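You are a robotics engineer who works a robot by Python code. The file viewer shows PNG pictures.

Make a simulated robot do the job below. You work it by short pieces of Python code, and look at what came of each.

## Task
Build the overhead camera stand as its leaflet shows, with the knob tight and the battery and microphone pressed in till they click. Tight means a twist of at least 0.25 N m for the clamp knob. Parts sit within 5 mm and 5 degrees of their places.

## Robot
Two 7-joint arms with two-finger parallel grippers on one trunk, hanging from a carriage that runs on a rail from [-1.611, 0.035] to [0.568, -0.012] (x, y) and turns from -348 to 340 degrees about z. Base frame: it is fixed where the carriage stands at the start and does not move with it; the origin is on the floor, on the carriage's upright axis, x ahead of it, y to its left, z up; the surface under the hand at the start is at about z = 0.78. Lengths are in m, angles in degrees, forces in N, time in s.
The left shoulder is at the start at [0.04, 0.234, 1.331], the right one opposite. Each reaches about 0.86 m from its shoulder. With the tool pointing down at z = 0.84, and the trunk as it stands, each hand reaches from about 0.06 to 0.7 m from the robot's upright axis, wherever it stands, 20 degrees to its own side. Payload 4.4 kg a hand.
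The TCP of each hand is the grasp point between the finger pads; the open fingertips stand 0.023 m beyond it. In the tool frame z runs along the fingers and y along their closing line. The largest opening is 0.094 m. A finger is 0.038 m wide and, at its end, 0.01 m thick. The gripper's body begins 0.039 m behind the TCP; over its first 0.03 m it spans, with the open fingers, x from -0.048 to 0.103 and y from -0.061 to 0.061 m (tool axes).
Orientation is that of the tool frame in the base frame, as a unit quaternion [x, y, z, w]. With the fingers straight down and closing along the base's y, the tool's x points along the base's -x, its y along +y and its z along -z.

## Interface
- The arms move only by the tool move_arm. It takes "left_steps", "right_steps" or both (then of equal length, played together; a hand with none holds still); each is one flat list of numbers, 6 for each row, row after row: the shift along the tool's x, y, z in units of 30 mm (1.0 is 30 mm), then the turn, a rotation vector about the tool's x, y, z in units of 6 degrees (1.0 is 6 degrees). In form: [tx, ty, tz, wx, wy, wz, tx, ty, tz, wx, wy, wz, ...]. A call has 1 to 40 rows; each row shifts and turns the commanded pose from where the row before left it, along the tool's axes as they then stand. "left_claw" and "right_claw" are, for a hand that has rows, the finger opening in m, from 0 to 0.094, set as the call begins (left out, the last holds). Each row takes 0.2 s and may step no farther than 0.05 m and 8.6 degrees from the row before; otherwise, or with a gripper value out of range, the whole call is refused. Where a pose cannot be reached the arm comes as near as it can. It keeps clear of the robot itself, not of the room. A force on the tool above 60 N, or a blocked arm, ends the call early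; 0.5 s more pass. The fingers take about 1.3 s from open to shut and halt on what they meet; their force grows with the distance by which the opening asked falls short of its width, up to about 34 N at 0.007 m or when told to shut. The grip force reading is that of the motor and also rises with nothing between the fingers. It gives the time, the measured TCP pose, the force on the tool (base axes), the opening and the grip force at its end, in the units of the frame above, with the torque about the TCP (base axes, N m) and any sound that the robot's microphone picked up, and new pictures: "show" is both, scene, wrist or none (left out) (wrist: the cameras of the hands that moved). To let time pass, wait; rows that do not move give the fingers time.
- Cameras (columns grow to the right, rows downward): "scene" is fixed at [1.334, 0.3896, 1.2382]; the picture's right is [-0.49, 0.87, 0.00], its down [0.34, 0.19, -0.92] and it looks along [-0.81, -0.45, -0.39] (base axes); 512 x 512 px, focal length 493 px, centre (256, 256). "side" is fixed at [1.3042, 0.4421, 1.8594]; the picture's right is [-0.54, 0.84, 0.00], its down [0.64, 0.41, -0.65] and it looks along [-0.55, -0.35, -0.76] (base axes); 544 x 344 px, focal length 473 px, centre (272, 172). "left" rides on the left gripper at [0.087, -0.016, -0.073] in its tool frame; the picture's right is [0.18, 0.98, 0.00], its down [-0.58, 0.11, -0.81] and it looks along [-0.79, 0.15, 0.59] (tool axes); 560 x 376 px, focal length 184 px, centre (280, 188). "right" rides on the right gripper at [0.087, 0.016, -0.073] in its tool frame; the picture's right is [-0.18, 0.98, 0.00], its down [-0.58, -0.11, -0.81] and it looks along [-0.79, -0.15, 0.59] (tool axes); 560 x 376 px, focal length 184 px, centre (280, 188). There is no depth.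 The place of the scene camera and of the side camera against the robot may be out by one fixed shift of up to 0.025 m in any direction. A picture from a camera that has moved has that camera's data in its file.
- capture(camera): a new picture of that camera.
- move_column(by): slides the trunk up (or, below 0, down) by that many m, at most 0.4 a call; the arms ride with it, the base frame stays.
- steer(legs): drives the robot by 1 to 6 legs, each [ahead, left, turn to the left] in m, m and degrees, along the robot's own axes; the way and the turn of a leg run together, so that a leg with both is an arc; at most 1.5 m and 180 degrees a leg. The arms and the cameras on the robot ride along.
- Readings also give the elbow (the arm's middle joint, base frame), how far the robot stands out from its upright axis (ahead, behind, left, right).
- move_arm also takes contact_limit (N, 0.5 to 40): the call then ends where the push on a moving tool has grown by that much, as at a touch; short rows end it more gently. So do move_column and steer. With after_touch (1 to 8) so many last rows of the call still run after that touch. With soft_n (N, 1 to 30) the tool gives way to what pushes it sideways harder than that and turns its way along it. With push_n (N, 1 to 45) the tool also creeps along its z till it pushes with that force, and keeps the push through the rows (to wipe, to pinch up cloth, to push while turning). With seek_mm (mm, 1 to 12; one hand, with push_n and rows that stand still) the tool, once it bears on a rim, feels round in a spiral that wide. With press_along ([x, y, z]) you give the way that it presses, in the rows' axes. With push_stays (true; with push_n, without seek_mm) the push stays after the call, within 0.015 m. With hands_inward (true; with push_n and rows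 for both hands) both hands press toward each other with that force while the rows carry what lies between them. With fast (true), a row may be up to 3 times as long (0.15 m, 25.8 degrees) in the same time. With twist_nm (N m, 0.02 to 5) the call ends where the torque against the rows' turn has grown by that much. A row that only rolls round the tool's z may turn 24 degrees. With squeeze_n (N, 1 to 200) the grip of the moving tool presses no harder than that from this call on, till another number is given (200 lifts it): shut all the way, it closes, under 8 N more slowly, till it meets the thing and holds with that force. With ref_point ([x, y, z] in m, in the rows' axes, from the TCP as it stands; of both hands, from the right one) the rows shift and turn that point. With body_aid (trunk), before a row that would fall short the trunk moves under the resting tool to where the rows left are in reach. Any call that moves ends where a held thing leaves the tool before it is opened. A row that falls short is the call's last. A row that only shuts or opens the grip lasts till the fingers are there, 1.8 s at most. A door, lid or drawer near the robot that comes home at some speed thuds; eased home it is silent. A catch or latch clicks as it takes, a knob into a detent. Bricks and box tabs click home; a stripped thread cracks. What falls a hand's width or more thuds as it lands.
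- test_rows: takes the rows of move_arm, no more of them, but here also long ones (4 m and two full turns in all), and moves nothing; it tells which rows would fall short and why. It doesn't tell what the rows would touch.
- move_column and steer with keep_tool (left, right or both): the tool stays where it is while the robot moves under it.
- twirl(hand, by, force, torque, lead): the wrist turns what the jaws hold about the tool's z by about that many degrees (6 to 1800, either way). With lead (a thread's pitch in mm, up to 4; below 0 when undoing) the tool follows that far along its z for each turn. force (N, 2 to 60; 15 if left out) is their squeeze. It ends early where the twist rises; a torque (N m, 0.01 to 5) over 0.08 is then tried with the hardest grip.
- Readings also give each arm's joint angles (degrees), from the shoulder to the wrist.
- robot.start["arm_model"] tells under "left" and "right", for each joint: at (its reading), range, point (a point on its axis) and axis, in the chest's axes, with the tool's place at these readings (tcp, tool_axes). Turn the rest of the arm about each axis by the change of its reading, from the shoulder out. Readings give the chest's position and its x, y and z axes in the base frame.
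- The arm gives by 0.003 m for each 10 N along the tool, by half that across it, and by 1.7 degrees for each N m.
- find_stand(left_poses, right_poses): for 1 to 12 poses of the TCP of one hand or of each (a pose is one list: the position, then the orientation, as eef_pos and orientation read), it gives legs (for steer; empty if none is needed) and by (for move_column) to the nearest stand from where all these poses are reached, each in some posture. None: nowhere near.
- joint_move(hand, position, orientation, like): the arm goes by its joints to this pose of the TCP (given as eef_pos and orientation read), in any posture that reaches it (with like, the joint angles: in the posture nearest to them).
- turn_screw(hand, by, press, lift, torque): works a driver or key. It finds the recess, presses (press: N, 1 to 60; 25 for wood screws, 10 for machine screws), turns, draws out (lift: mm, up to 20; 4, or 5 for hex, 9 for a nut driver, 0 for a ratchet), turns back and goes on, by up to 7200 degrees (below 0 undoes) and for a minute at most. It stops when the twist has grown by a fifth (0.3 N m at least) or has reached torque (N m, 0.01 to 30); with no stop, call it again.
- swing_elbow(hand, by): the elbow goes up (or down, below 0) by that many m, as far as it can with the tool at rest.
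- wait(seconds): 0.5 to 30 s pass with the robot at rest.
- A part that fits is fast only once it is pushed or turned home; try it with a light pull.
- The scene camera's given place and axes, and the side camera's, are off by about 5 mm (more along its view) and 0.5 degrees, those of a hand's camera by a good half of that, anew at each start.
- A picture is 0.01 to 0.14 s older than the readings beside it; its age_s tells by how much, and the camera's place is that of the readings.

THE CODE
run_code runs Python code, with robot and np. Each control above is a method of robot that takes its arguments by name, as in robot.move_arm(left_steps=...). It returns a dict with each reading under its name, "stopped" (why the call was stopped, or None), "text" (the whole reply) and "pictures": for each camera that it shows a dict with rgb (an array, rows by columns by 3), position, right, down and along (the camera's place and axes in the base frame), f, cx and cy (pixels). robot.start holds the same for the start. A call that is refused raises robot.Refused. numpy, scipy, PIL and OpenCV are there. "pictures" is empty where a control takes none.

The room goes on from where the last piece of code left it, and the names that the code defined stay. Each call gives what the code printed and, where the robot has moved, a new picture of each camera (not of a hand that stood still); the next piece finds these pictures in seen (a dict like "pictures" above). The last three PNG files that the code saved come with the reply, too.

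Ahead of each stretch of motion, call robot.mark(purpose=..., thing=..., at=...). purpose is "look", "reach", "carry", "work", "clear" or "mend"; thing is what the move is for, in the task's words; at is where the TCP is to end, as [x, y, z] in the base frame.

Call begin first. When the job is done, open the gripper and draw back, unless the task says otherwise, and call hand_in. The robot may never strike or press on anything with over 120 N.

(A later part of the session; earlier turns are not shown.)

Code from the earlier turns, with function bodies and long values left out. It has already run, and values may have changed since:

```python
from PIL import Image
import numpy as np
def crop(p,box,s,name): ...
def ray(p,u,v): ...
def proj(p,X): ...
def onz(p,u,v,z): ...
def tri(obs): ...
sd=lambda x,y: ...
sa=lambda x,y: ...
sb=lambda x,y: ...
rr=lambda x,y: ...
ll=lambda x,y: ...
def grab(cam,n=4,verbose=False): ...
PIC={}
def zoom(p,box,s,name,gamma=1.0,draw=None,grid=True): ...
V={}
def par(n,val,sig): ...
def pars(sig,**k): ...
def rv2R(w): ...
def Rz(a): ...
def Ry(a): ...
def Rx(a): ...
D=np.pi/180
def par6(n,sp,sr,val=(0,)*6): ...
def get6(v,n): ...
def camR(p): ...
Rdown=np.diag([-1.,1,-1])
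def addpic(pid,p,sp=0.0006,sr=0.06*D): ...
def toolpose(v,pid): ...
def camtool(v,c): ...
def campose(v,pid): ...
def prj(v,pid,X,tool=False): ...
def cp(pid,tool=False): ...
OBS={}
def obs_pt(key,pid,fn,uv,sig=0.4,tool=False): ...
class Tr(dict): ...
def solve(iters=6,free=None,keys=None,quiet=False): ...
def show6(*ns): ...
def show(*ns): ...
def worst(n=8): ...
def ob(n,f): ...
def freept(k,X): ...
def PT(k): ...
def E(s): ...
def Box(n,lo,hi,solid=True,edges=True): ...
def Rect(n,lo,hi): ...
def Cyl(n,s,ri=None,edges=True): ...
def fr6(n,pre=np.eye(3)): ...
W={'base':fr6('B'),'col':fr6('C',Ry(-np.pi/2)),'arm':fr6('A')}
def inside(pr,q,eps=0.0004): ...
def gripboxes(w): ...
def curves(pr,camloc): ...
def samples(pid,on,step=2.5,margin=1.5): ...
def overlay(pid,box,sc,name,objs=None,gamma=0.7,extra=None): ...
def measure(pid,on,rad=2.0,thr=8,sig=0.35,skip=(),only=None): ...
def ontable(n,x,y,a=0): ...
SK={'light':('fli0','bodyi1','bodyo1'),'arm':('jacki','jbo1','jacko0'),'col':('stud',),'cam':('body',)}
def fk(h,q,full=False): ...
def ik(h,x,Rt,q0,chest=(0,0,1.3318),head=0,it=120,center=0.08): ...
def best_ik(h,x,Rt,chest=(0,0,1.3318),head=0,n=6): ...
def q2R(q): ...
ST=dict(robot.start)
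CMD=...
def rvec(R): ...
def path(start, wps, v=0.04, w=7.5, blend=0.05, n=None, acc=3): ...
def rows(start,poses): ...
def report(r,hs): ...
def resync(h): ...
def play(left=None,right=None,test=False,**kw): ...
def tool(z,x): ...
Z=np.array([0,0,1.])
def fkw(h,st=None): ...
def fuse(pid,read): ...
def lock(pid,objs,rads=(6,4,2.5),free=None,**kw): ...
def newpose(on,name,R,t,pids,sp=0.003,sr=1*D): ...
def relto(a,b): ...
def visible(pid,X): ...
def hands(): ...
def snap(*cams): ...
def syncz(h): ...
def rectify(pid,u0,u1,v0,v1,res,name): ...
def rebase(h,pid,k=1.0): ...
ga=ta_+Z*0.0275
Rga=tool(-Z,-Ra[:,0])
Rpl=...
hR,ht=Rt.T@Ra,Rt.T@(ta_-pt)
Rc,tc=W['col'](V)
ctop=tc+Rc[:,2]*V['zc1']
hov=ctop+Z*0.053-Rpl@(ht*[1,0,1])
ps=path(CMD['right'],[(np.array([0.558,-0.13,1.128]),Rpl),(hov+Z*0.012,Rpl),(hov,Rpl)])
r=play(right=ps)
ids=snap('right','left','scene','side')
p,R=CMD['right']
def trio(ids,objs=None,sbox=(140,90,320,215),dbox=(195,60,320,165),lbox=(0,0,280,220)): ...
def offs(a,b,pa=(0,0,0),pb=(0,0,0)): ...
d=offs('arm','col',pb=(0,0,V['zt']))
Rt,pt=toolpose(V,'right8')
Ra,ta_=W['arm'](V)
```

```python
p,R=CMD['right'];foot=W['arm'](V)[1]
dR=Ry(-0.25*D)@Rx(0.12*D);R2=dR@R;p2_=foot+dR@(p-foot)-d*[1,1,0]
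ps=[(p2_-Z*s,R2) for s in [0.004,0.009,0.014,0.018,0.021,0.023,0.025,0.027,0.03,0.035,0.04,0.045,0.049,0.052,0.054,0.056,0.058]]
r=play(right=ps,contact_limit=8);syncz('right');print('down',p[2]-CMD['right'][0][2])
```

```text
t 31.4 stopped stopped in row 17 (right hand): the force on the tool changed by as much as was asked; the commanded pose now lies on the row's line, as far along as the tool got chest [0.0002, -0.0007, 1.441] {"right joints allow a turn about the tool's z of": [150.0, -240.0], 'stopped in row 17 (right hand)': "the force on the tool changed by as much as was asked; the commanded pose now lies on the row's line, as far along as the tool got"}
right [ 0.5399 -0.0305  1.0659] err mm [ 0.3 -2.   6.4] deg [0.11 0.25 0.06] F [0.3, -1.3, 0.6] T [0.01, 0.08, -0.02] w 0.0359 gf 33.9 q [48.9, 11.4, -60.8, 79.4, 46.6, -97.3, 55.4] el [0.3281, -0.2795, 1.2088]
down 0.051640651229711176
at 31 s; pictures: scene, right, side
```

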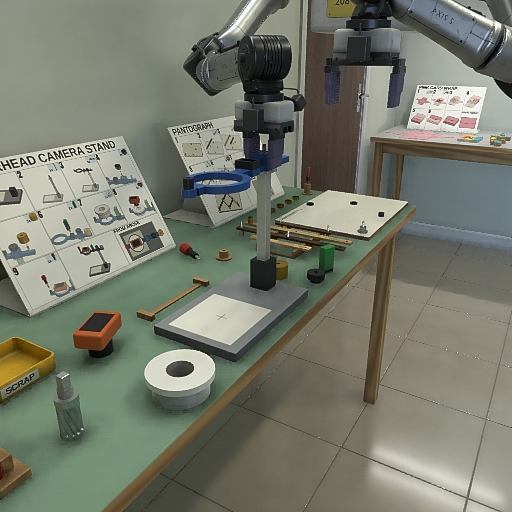

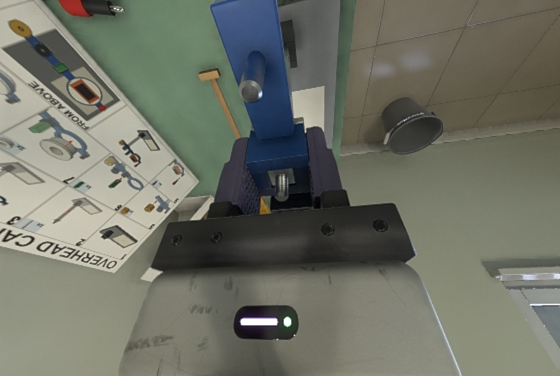

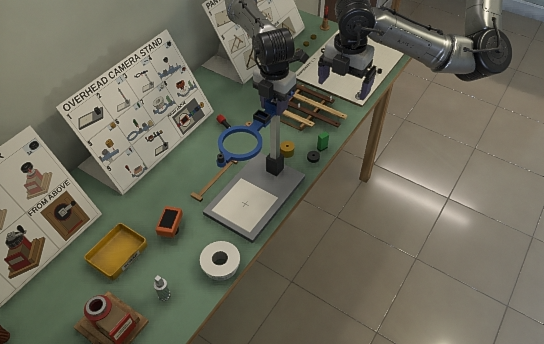

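```python
ids=snap('right','left')
Rk,tk=W['knob'](V);print(tk)
p,R=CMD['right'];stand=np.array([0.42,-0.24,1.125])
pr=path(CMD['right'],[(p+Z*0.065,R),(stand,Rdown)],blend=0.025)
pl=path(CMD['left'],[(np.array([0.425,0.105,0.95]),Rdown),(tk+[-0.004,0.035,0.085],Rdown)])
t=play(left=pl,right=pr,test=True)
if 'every row' in t['text']:
    robot.mark(purpose='clear',thing='arm of the stand',at=stand.tolist())
    r=play(right=[CMD['right']],right_claw=0.062)
    robot.mark(purpose='reach',thing='clamp knob',at=(tk+Z*0.0265).tolist())
    r=play(left=pl,right=pr,left_claw=0.066)
    ids=snap('right','left','scene','side')
    Rc,tc=W['col'](V);Rb,tb_=W['base'](V);newpose('col','C4_',Rc,tc,ids);newpose('arm','A2_',Rb,tc+Rc[:,2]*V['zc1'],ids)
    overlay(ids[1],(0,0,560,240),2.8,'a.png');overlay(ids[0],(280,0,560,280),4.5,'b.png')
```

```text
right9 cam-derived tcp - cmd [-0.5 -0.3  1.8] [ 0.09  0.04 -0.01]
left9 cam-derived tcp - cmd [0.8 0.8 1.1] [0.05 0.05 0.02]
[0.4298 0.04   0.7809]
12 rows: every row is in reach
t 32.5 stopped None chest [0.0002, -0.0007, 1.4411] {'left_mean force': [0.07, -0.18, 0.07], 'right_mean force': [0.15, 0.38, 0.26], "right joints allow a turn about the tool's z of": [150.0, -240.0]}
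right [ 0.5399 -0.0304  1.0659] err mm [ 0.3 -1.9  0. ] deg [0.11 0.25 0.06] F [0.5, 0.4, -0.4] T [0.01, 0.02, -0.01] w 0.0619 gf 0.1 q [48.9, 11.4, -60.8, 79.4, 46.6, -97.3, 55.4] el [0.332, -0.2799, 1.2078]
t 35.1 stopped stopped in row 11 (right hand): the arm was blocked (forearm on something outside); the commanded pose is now the measured one chest [-0.0005, 0.0002, 1.4417] {"left joints allow a turn about the tool's z of": [260.0, -160.0], "right joints allow a turn about the tool's z of": [120.0, -240.0], 'the right forearm leant on something, up to 22 N': '', 'stops so far': 1, 'stopped in row 11 (right hand)': 'the arm was blocked (forearm on something outside); the commanded pose is now the measured one'}
left [0.4272 0.0868 0.902 ] err mm [ 1.4 11.8 36.1] deg [-0.11  0.   -0.11] F [0.2, -0.9, -0.3] T [0.05, 0.0, 0.0] w 0.0658 gf 0.0 q [31.9, 21.4, -68.4, 84.8, 37.9, -80.5, 57.1] el [0.2382, 0.3462, 1.1433]
right [ 0.428  -0.2274  1.1249] err mm [ 8.  12.6 -0.1] deg [ 0.11 -0.34 -0.11] F [-0.2, -0.5, 1.2] T [-0.03, -0.01, 0.04] w 0.0619 gf 0.0 q [43.4, 47.5, -58.2, 117.8, 60.8, -98.2, 59.5] el [0.2377, -0.4927, 1.2538]
right10 cam-derived tcp - cmd [ 8.7 13.4  1.3] [ 0.11 -0.32 -0.05]
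left10 cam-derived tcp - cmd [ 2.4 11.4 37. ] [-0.1  -0.   -0.05]
at 35 s; pictures: scene, right, left, side, a.png, b.png
```

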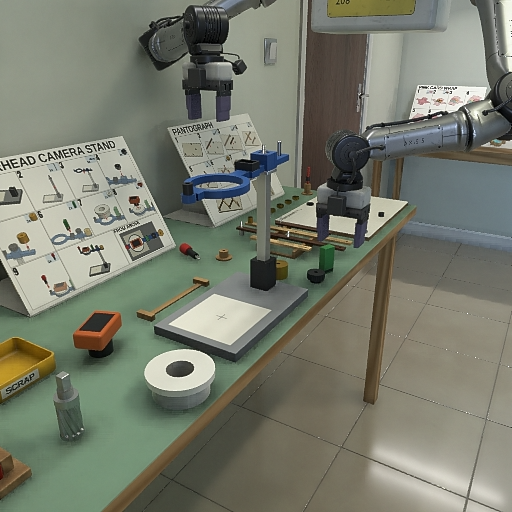

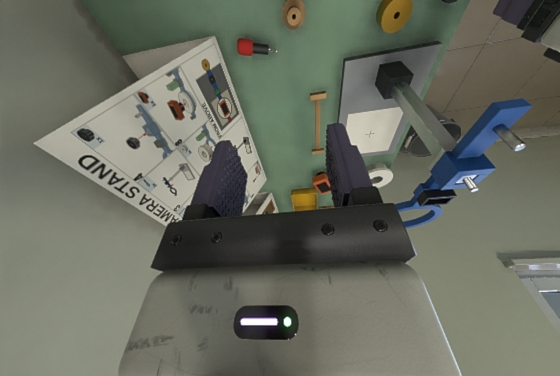

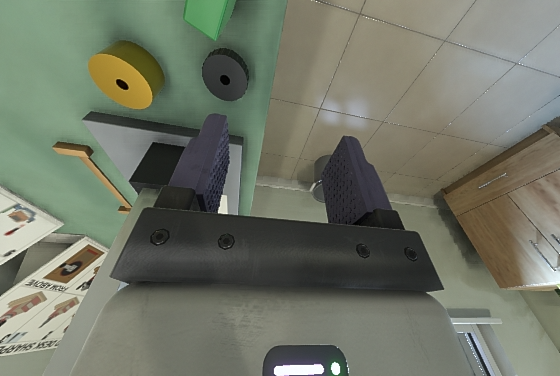

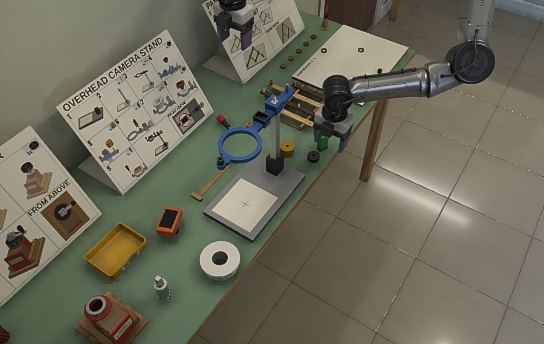

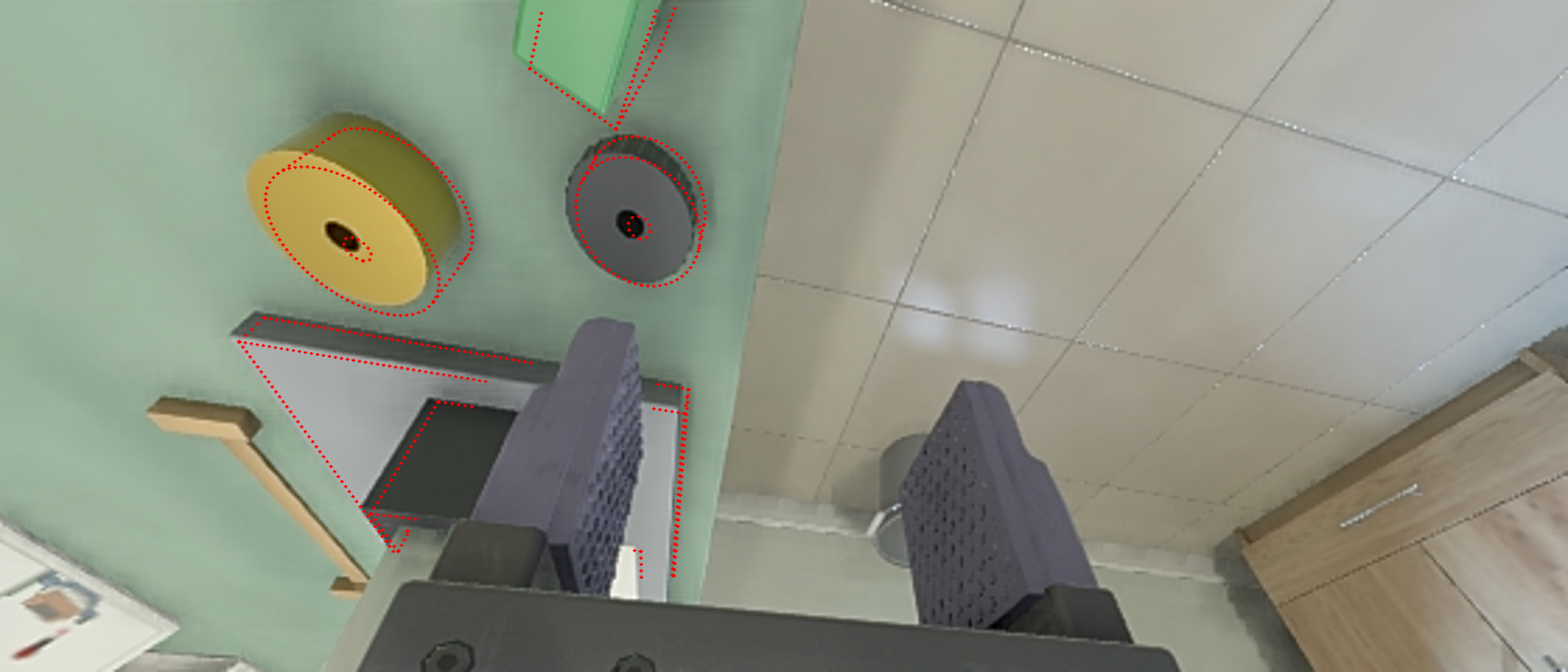

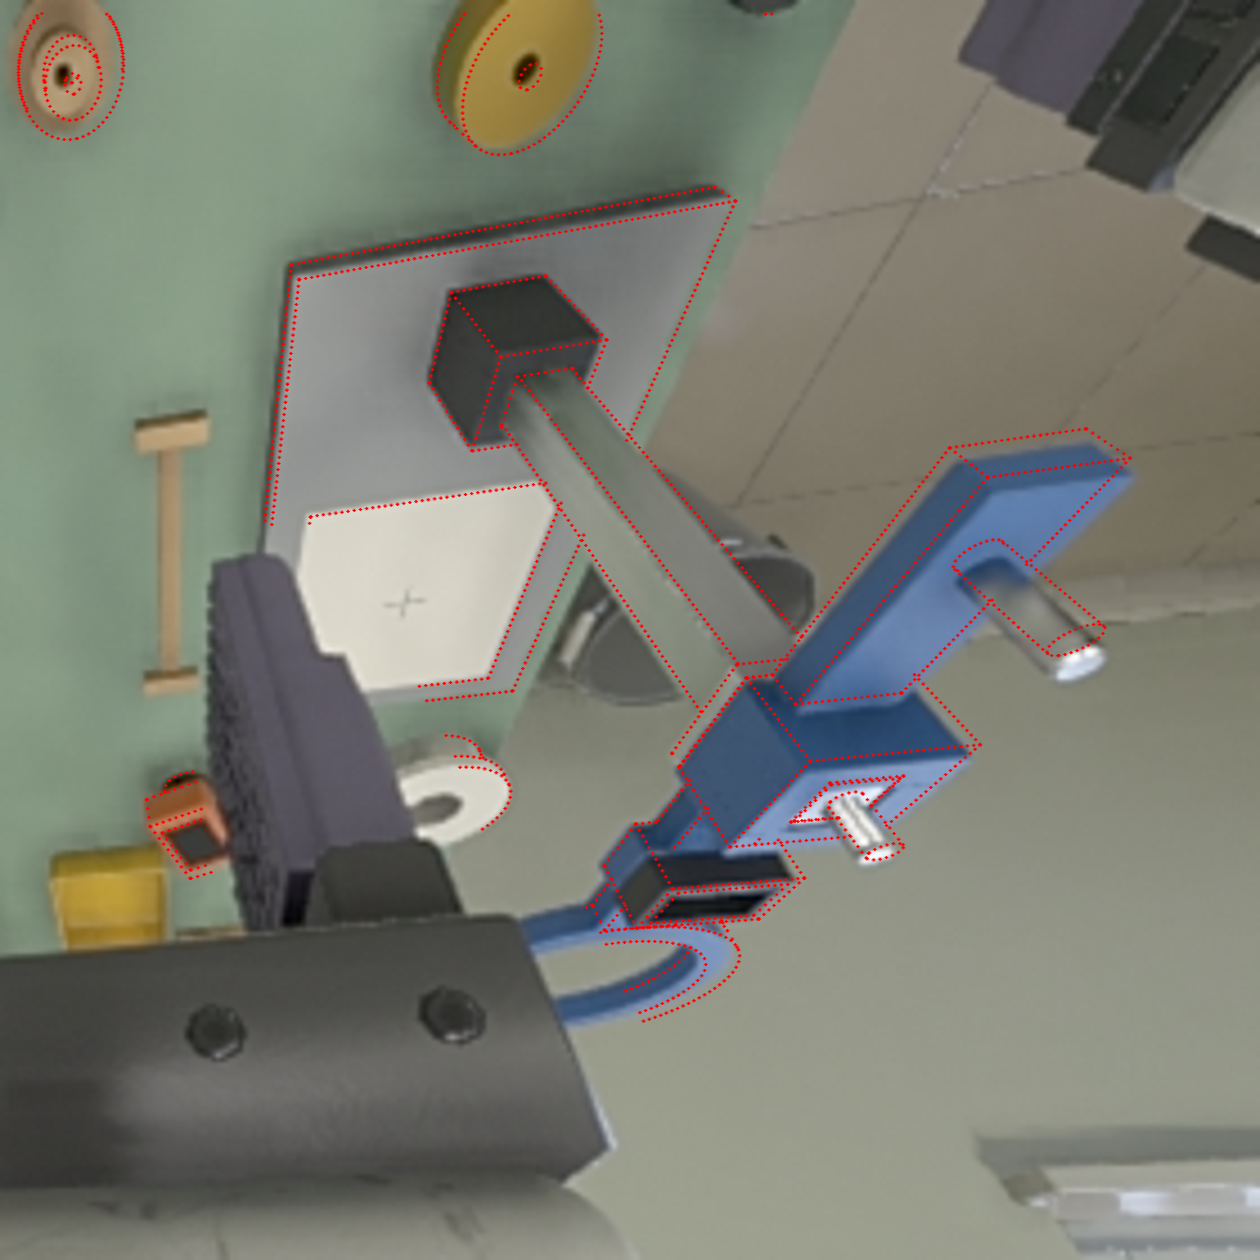

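```python
for h in CMD: resync(h)
for pid in ids: PIC[pid]['hands']=hands()
lock('right10',['base'],(3,2,1.5));lock('left10',['base'],(4,2,1.5))
zoom(PIC['right10'],(0,0,320,180),4.5,'a.png',0.7)
zoom(PIC['scene10'],(100,0,300,150),6,'b.png',0.7)
print([onz(cp('right10'),*u,0.781) for u in [(87,3),(126,50)]],[onz(cp('side0'),*u,0.781) for u in [(50+110/6,25+880/6),(50+160/6,25+848/6)]])
df=np.abs(PIC['side10']['img']-PIC['side0']['img']).max(2);df2=np.abs(PIC['scene10']['img']-PIC['scene0']['img']).max(2)
c=np.zeros((512,1056));c[:,:512]=df2;c[:344,512:]=df;Image.fromarray(np.clip(c*4,0,255).astype(np.uint8)).save('c.png')
```

```text
[array([ 0.345 , -0.5297,  0.781 ]), array([ 0.4115, -0.5219,  0.781 ])] [array([ 0.863 , -0.5552,  0.781 ]), array([ 0.8348, -0.5501,  0.781 ])]
at 35 s; pictures: a.png, b.png, c.png
```

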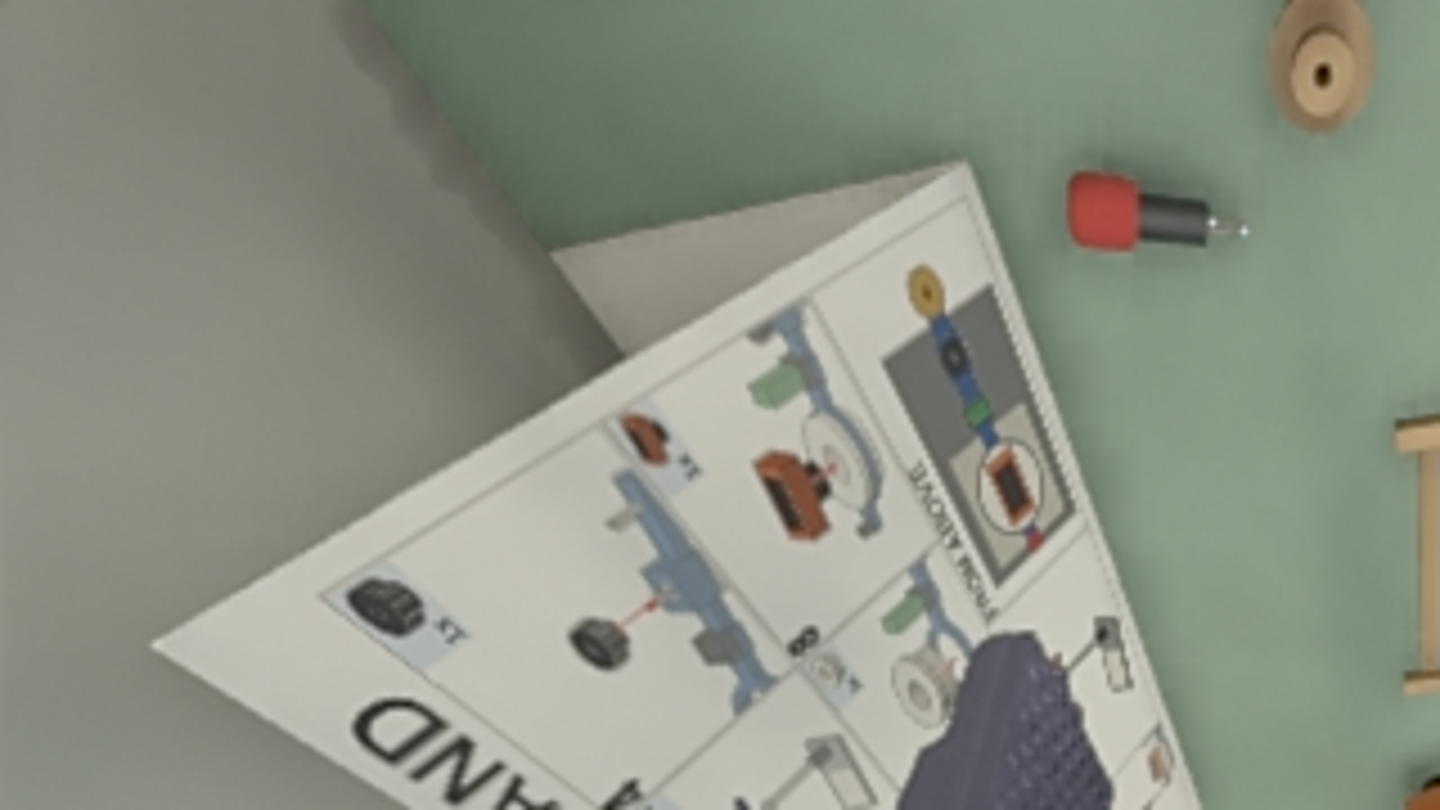

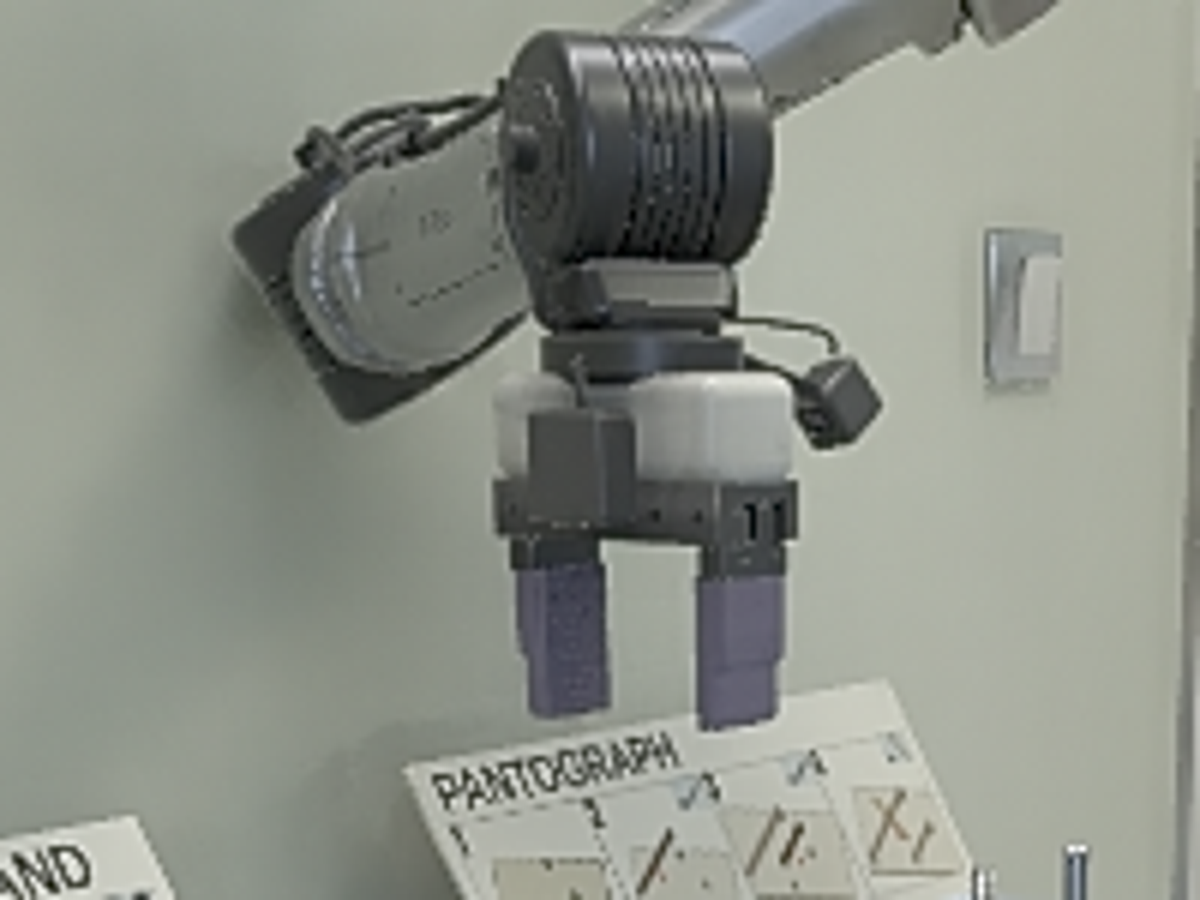

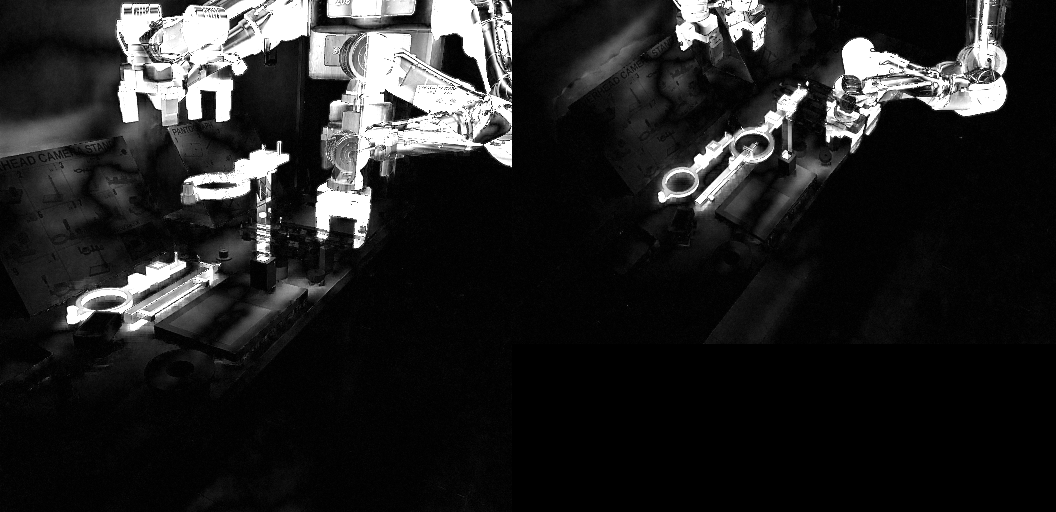

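```python
robot.mark(purpose='mend',thing='right elbow off the wall',at=CMD['right'][0].tolist())
r=robot.swing_elbow(hand='right',by=-0.06);report(r,CMD);print(r['stands out'])
SK['bat']=('tx00','tx10','ty00','ty01');pars(0.001,wi=0.004,ki=0.0035)
for rad in (6,4,2.5,1.5):
    for on in('knob','cwt','bat'): measure('left10',on,rad,skip=SK.get(on,()))
    for on in('cwt','hold','arm','col'): measure('right10',on,min(rad,4),skip=SK.get(on,()))
    for pid in('scene10','side10'):
        for on in('arm','col'): measure(pid,on,min(rad,3),skip=SK.get(on,()))
    solve(3,free=lambda n:n.startswith(('A2_','C4_','nright10','nleft10','K','Wt','T','H','k','w')) or n in('ta','tb','th','apz'),quiet=True)
solve(3);worst()
show('wr','wh','wi','Wtx','Wty');show('kr','kb','kz0','kz1','ki','Kx','Ky');show('ta','tb','th','Tx','Ty','apz','tz');print(V['Ta']/D);show6('cleft','B')
print(toolpose(V,'left10')[1]-CMD['left'][0],toolpose(V,'right10')[1]-CMD['right'][0])
offs('arm','col',pb=(0,0,V['zc1']));relto('arm','base')
overlay('left10',(60,0,300,150),6,'a.png');overlay('right10',(380,60,560,240),7,'b.png');overlay('scene10',(165,125,305,220),9,'c.png');print(t.keys())
```

```text
t 36.2 stopped None chest [-0.0004, -0.0, 1.4416] {'the right forearm leant on something, up to 9 N': '', 'stops so far': 1}
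left [0.4283 0.0872 0.9031] err mm [1.1 0.4 1.1] deg [0.11 0.   0.11] F [-0.3, -0.3, 0.4] T [0.05, -0.02, -0.03] w 0.0658 gf 0.0 q [32.0, 21.4, -68.4, 84.9, 38.0, -80.6, 57.2] el [0.2382, 0.3462, 1.1433]
right [ 0.4281 -0.2279  1.1251] err mm [ 0.1 -0.5  0.2] deg [ 0.12  0.11 -0.11] F [-0.3, -0.1, 0.2] T [0.01, 0.02, 0.0] w 0.0619 gf 0.0 q [31.7, 40.4, -41.8, 117.7, 53.4, -108.5, 52.6] el [0.2167, -0.4583, 1.1996]
[0.483, 0.094, 0.424, 0.543]
rms 0.7 n 17713 its 3
[(4.2, ('e:arm:pins1', 'right1')), (4.1, ('e:col:collarx11', 'scene0')), (4.0, ('e:col:tenonz01', 'right2')), (4.0, ('e:col:tenonx10', 'right4')), (3.8, ('e:col:collarz11', 'right2')), (3.7, ('e:col:tenony01', 'right4')), (3.5, ('e:col:collarx00', 'right10')), (3.4, ('e:col:collarx10', 'side3'))]
{'wr': ((21.8), (0.0)), 'wh': ((29.6), (0.1)), 'wi': ((4.1), (0.1)), 'Wtx': ((446.6), (0.4)), 'Wty': ((-43.1), (0.2))}
{'kr': ((19.0), (0.1)), 'kb': ((11.7), (0.6)), 'kz0': ((6.7), (0.3)), 'kz1': ((20.9), (0.2)), 'ki': ((4.0), (0.1)), 'Kx': ((430.7), (0.4)), 'Ky': ((39.9), (0.3))}
{'ta': ((8.7), (0.0)), 'tb': ((14.3), (0.2)), 'th': ((60.3), (0.3)), 'Tx': ((374.3), (0.4)), 'Ty': ((40.8), (0.3)), 'apz': ((37.9), (0.1)), 'tz': ((780.5), (0.5))}
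67.82033301608837
cleft mm [-7.6  0.1  6.5] deg [ 0.14 -0.32 -0.31] +- [0.35 0.16 0.41 0.04 0.04 0.05]
B mm [539.1 -29.5 797.2] deg [ 0.   0.  -1.2] +- [0.35 0.22 0.48 0.   0.   0.04]
[0.0015 0.0025 0.0013] [ 0.0016  0.0016 -0.0003]
arm - col mm [-0.56 -0.31  1.05] tilt a [ 2.07 -0.24] tilt b [ 0.27 -0.38] yaws [ -1.27 -91.72]
arm in base mm [  1.86  -0.27 241.32] z-axis tilt deg [ 2.07 -0.2 ] yaw -0.06
dict_keys(['stopped', 'text', 'every row is in reach', 'pictures'])
at 36 s; pictures: scene, side, a.png, b.png, c.png
```

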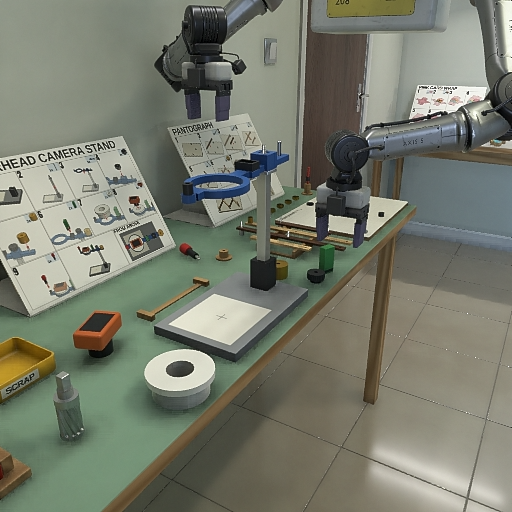

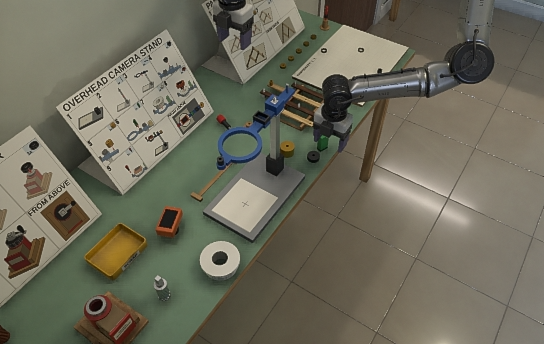

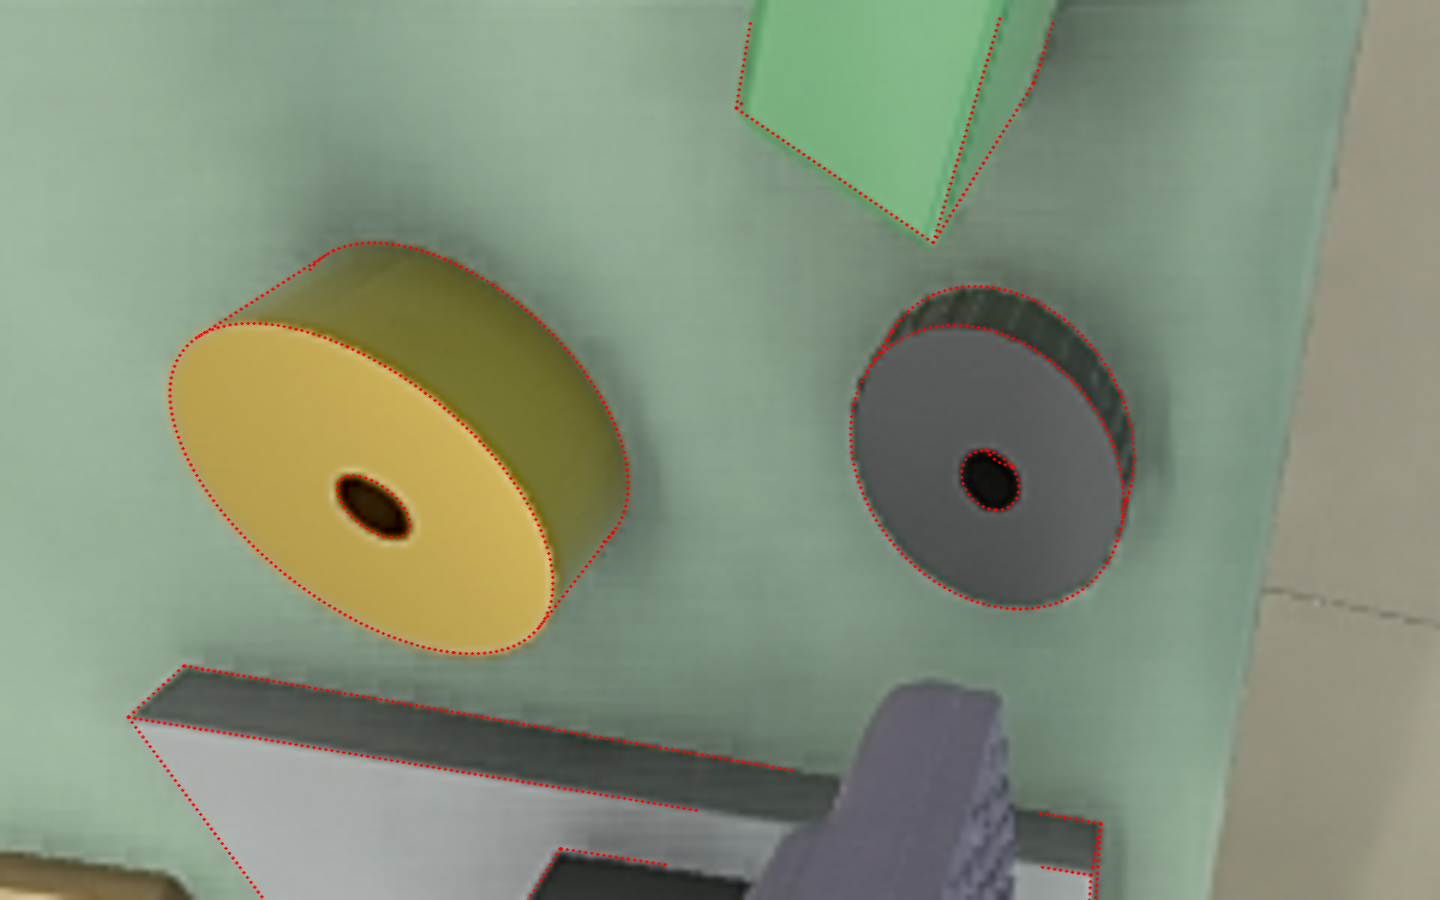

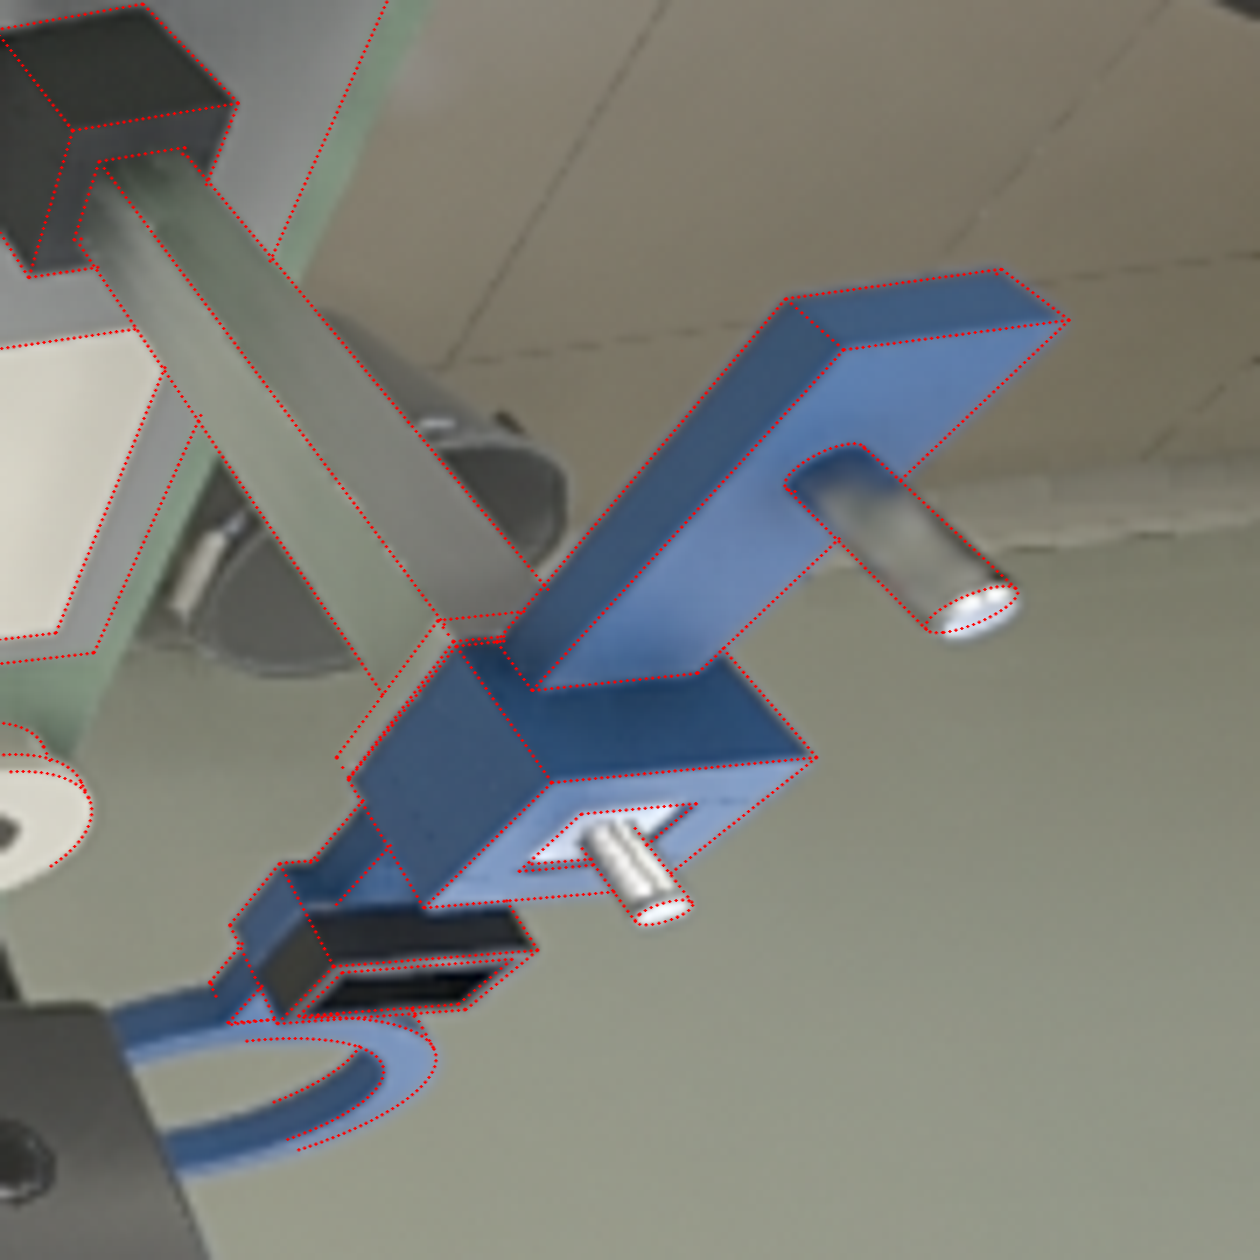

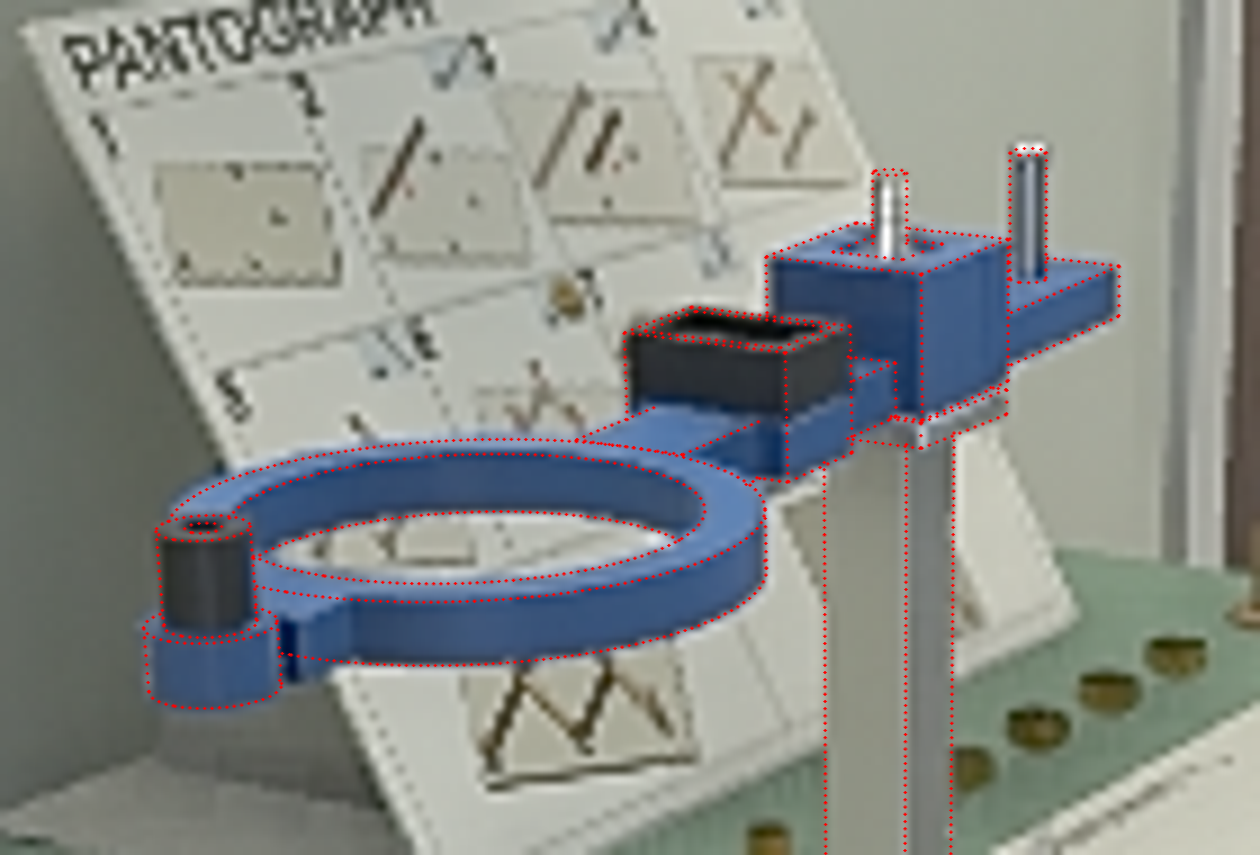

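```python
rebase('left','left10');rebase('right','right10')
Rk,tk=W['knob'](V);gk=tk+Z*0.027
robot.mark(purpose='reach',thing='clamp knob',at=gk.tolist())
r=play(left=path(CMD['left'],[(gk+[0,0.006,0.03],Rdown),(gk,Rdown)],v=0.03,blend=0.02))
if not r['stopped']:
    ids=snap('left');lock(ids[0],['knob','base','cwt'],(6,3,1.5));Rt,pt=toolpose(V,ids[0]);print('knob in tool',Rt.T@(W['knob'](V)[1]-pt),pt-CMD['left'][0])
    overlay(ids[0],(0,0,560,240),2.8,'a.png')
```

```text
t 38.0 stopped None chest [-0.0005, 0.0001, 1.4415] {"left joints allow a turn about the tool's z of": [240.0, -140.0], 'stops so far': 1}
left [0.4297 0.0379 0.8062] err mm [-1.  -2.  -1.3] deg [0.11 0.34 0.  ] F [0.9, 0.0, 0.3] T [0.0, 0.05, 0.02] w 0.0658 gf 0.1 q [30.3, 7.5, -70.1, 57.9, 34.2, -66.7, 51.7] el [0.2382, 0.2544, 1.1225]
left11 cam-derived tcp - cmd [-1.3 -2.1 -0.3] [ 0.04  0.24 -0.07]
knob in tool [-0.0015  0.003   0.026 ] [-0.0013 -0.0031 -0.001 ]
at 38 s; pictures: scene, left, side, a.png
```

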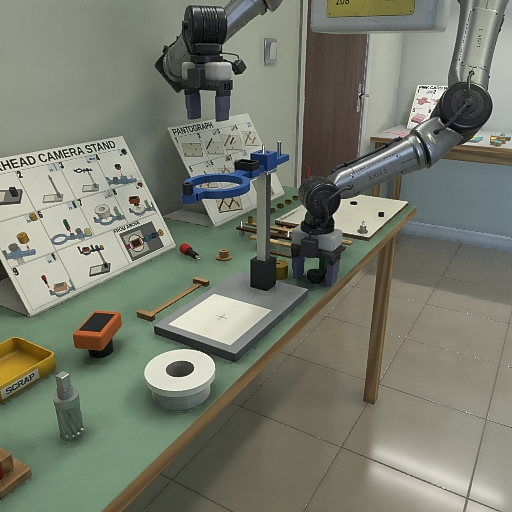

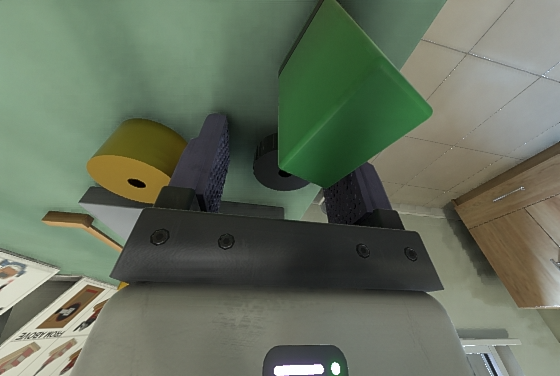

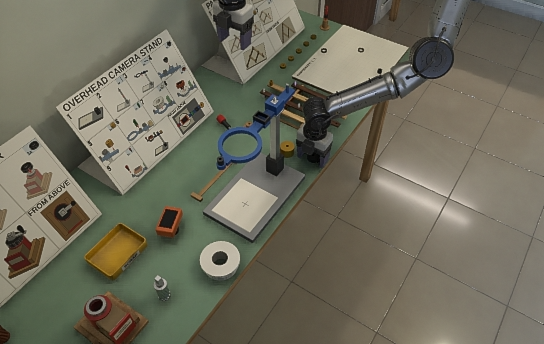

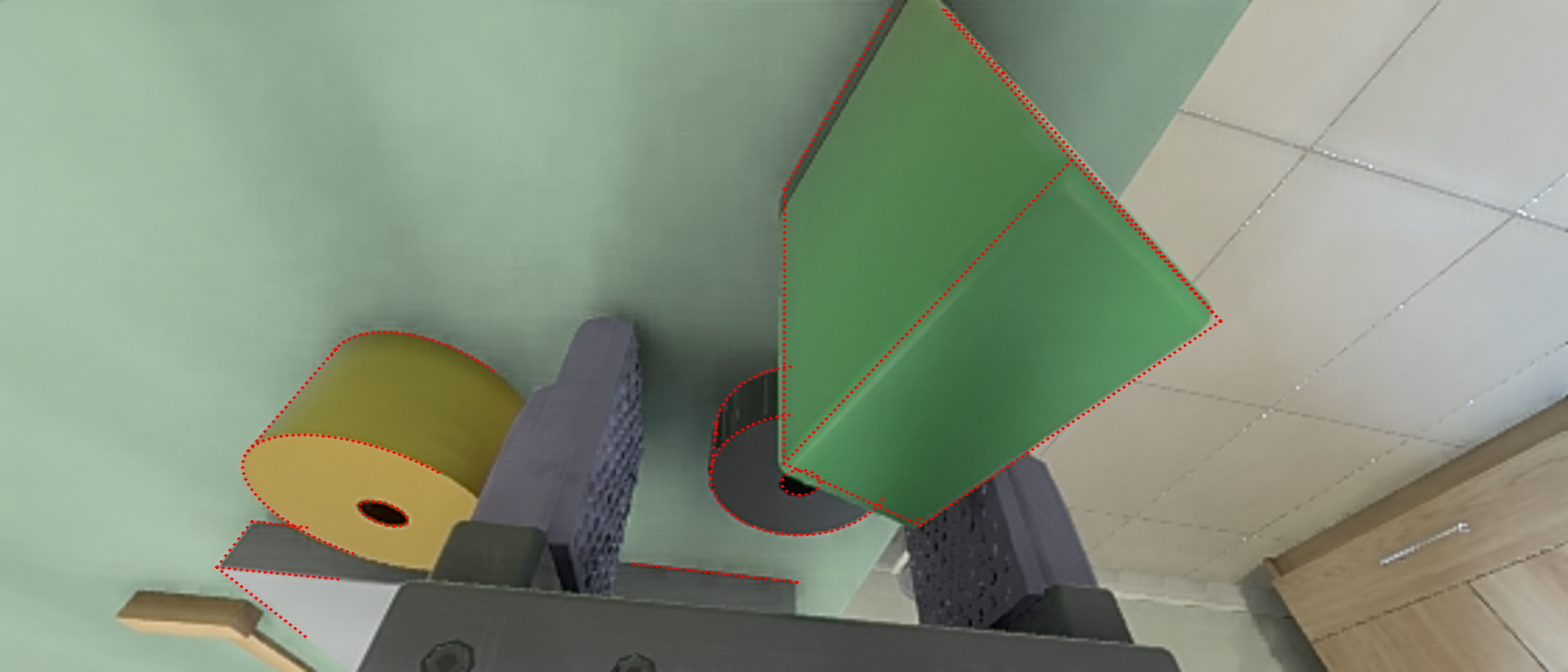

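```python
measure('left11','bat',2,skip=SK['bat']+('tx01',));solve(3);rebase('left','left11')
Rk,tk=W['knob'](V);gk=tk+Z*0.026
r=play(left=[(gk,Rdown),(gk,Rdown),(gk,Rdown)],left_claw=0.0)
Rc,tc=W['col'](V);stud=tc+Rc[:,2]*V['zs'];hov=stud+Z*0.032;print(stud)
ps=path(CMD['left'],[(gk+[0.002,0.01,0.04],Rdown),(np.array([0.44,0.10,0.93]),Rdown),(np.array([0.47,0.08,1.13]),Rdown),(hov+Z*0.014,Rdown),(hov,Rdown)])
t=play(left=ps,test=True)
if t['every row is in reach'] is not None and 'every row' in t['text'] and 0.034<r['left_grip_width']<0.041 and r['left_gripper_force']>20:
    robot.mark(purpose='carry',thing='clamp knob',at=(stud+Z*0.02).tolist())
    r=play(left=ps)
    ids=snap('right','left','scene','side')
    newpose('knob','K1_',np.eye(3),CMD['left'][0]-Z*0.026,ids)
    overlay(ids[1],(150,0,420,240),5,'a.png');overlay(ids[0],(380,60,560,280),6,'b.png');overlay(ids[2],(225,105,305,185),12,'c.png')
```

```text
rms 0.7 n 18168 its 3
t 39.1 stopped None chest [-0.0005, 0.0001, 1.4415] {'left_mean force': [0.01, 0.27, 0.1], 'right_mean force': [-0.02, -0.05, 0.01], "left joints allow a turn about the tool's z of": [240.0, -150.0], 'stops so far': 1}
left [0.432  0.0407 0.8052] err mm [ 1.2  0.6 -1.1] deg [0.11 0.23 0.  ] F [-0.3, 0.1, -0.2] T [-0.02, 0.01, 0.0] w 0.0365 gf 33.8 q [30.3, 7.8, -69.9, 58.0, 34.3, -66.6, 51.4] el [0.2371, 0.2549, 1.1225]
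[ 0.5418 -0.0298  1.0828]
16 rows: every row is in reach
t 42.7 stopped None chest [-0.0005, 0.0001, 1.4416] {"left joints allow a turn about the tool's z of": [240.0, -140.0], 'stops so far': 1}
left [ 0.5422 -0.0279  1.1147] err mm [ 0.4  1.9 -0.1] deg [0.11 0.23 0.  ] F [0.0, 0.3, -0.5] T [-0.05, 0.01, -0.01] w 0.0365 gf 33.8 q [58.2, 6.1, -68.4, 76.0, 55.0, -97.5, 61.5] el [0.3627, 0.2445, 1.2515]
right12 cam-derived tcp - cmd [ 0.5 -0.2  2.1] [-0.13 -0.07  0.04]
left12 cam-derived tcp - cmd [ 1.1  0.4 -0.5] [ 0.13  0.3  -0.02]
at 43 s; pictures: scene, left, side, a.png, b.png, c.png
```

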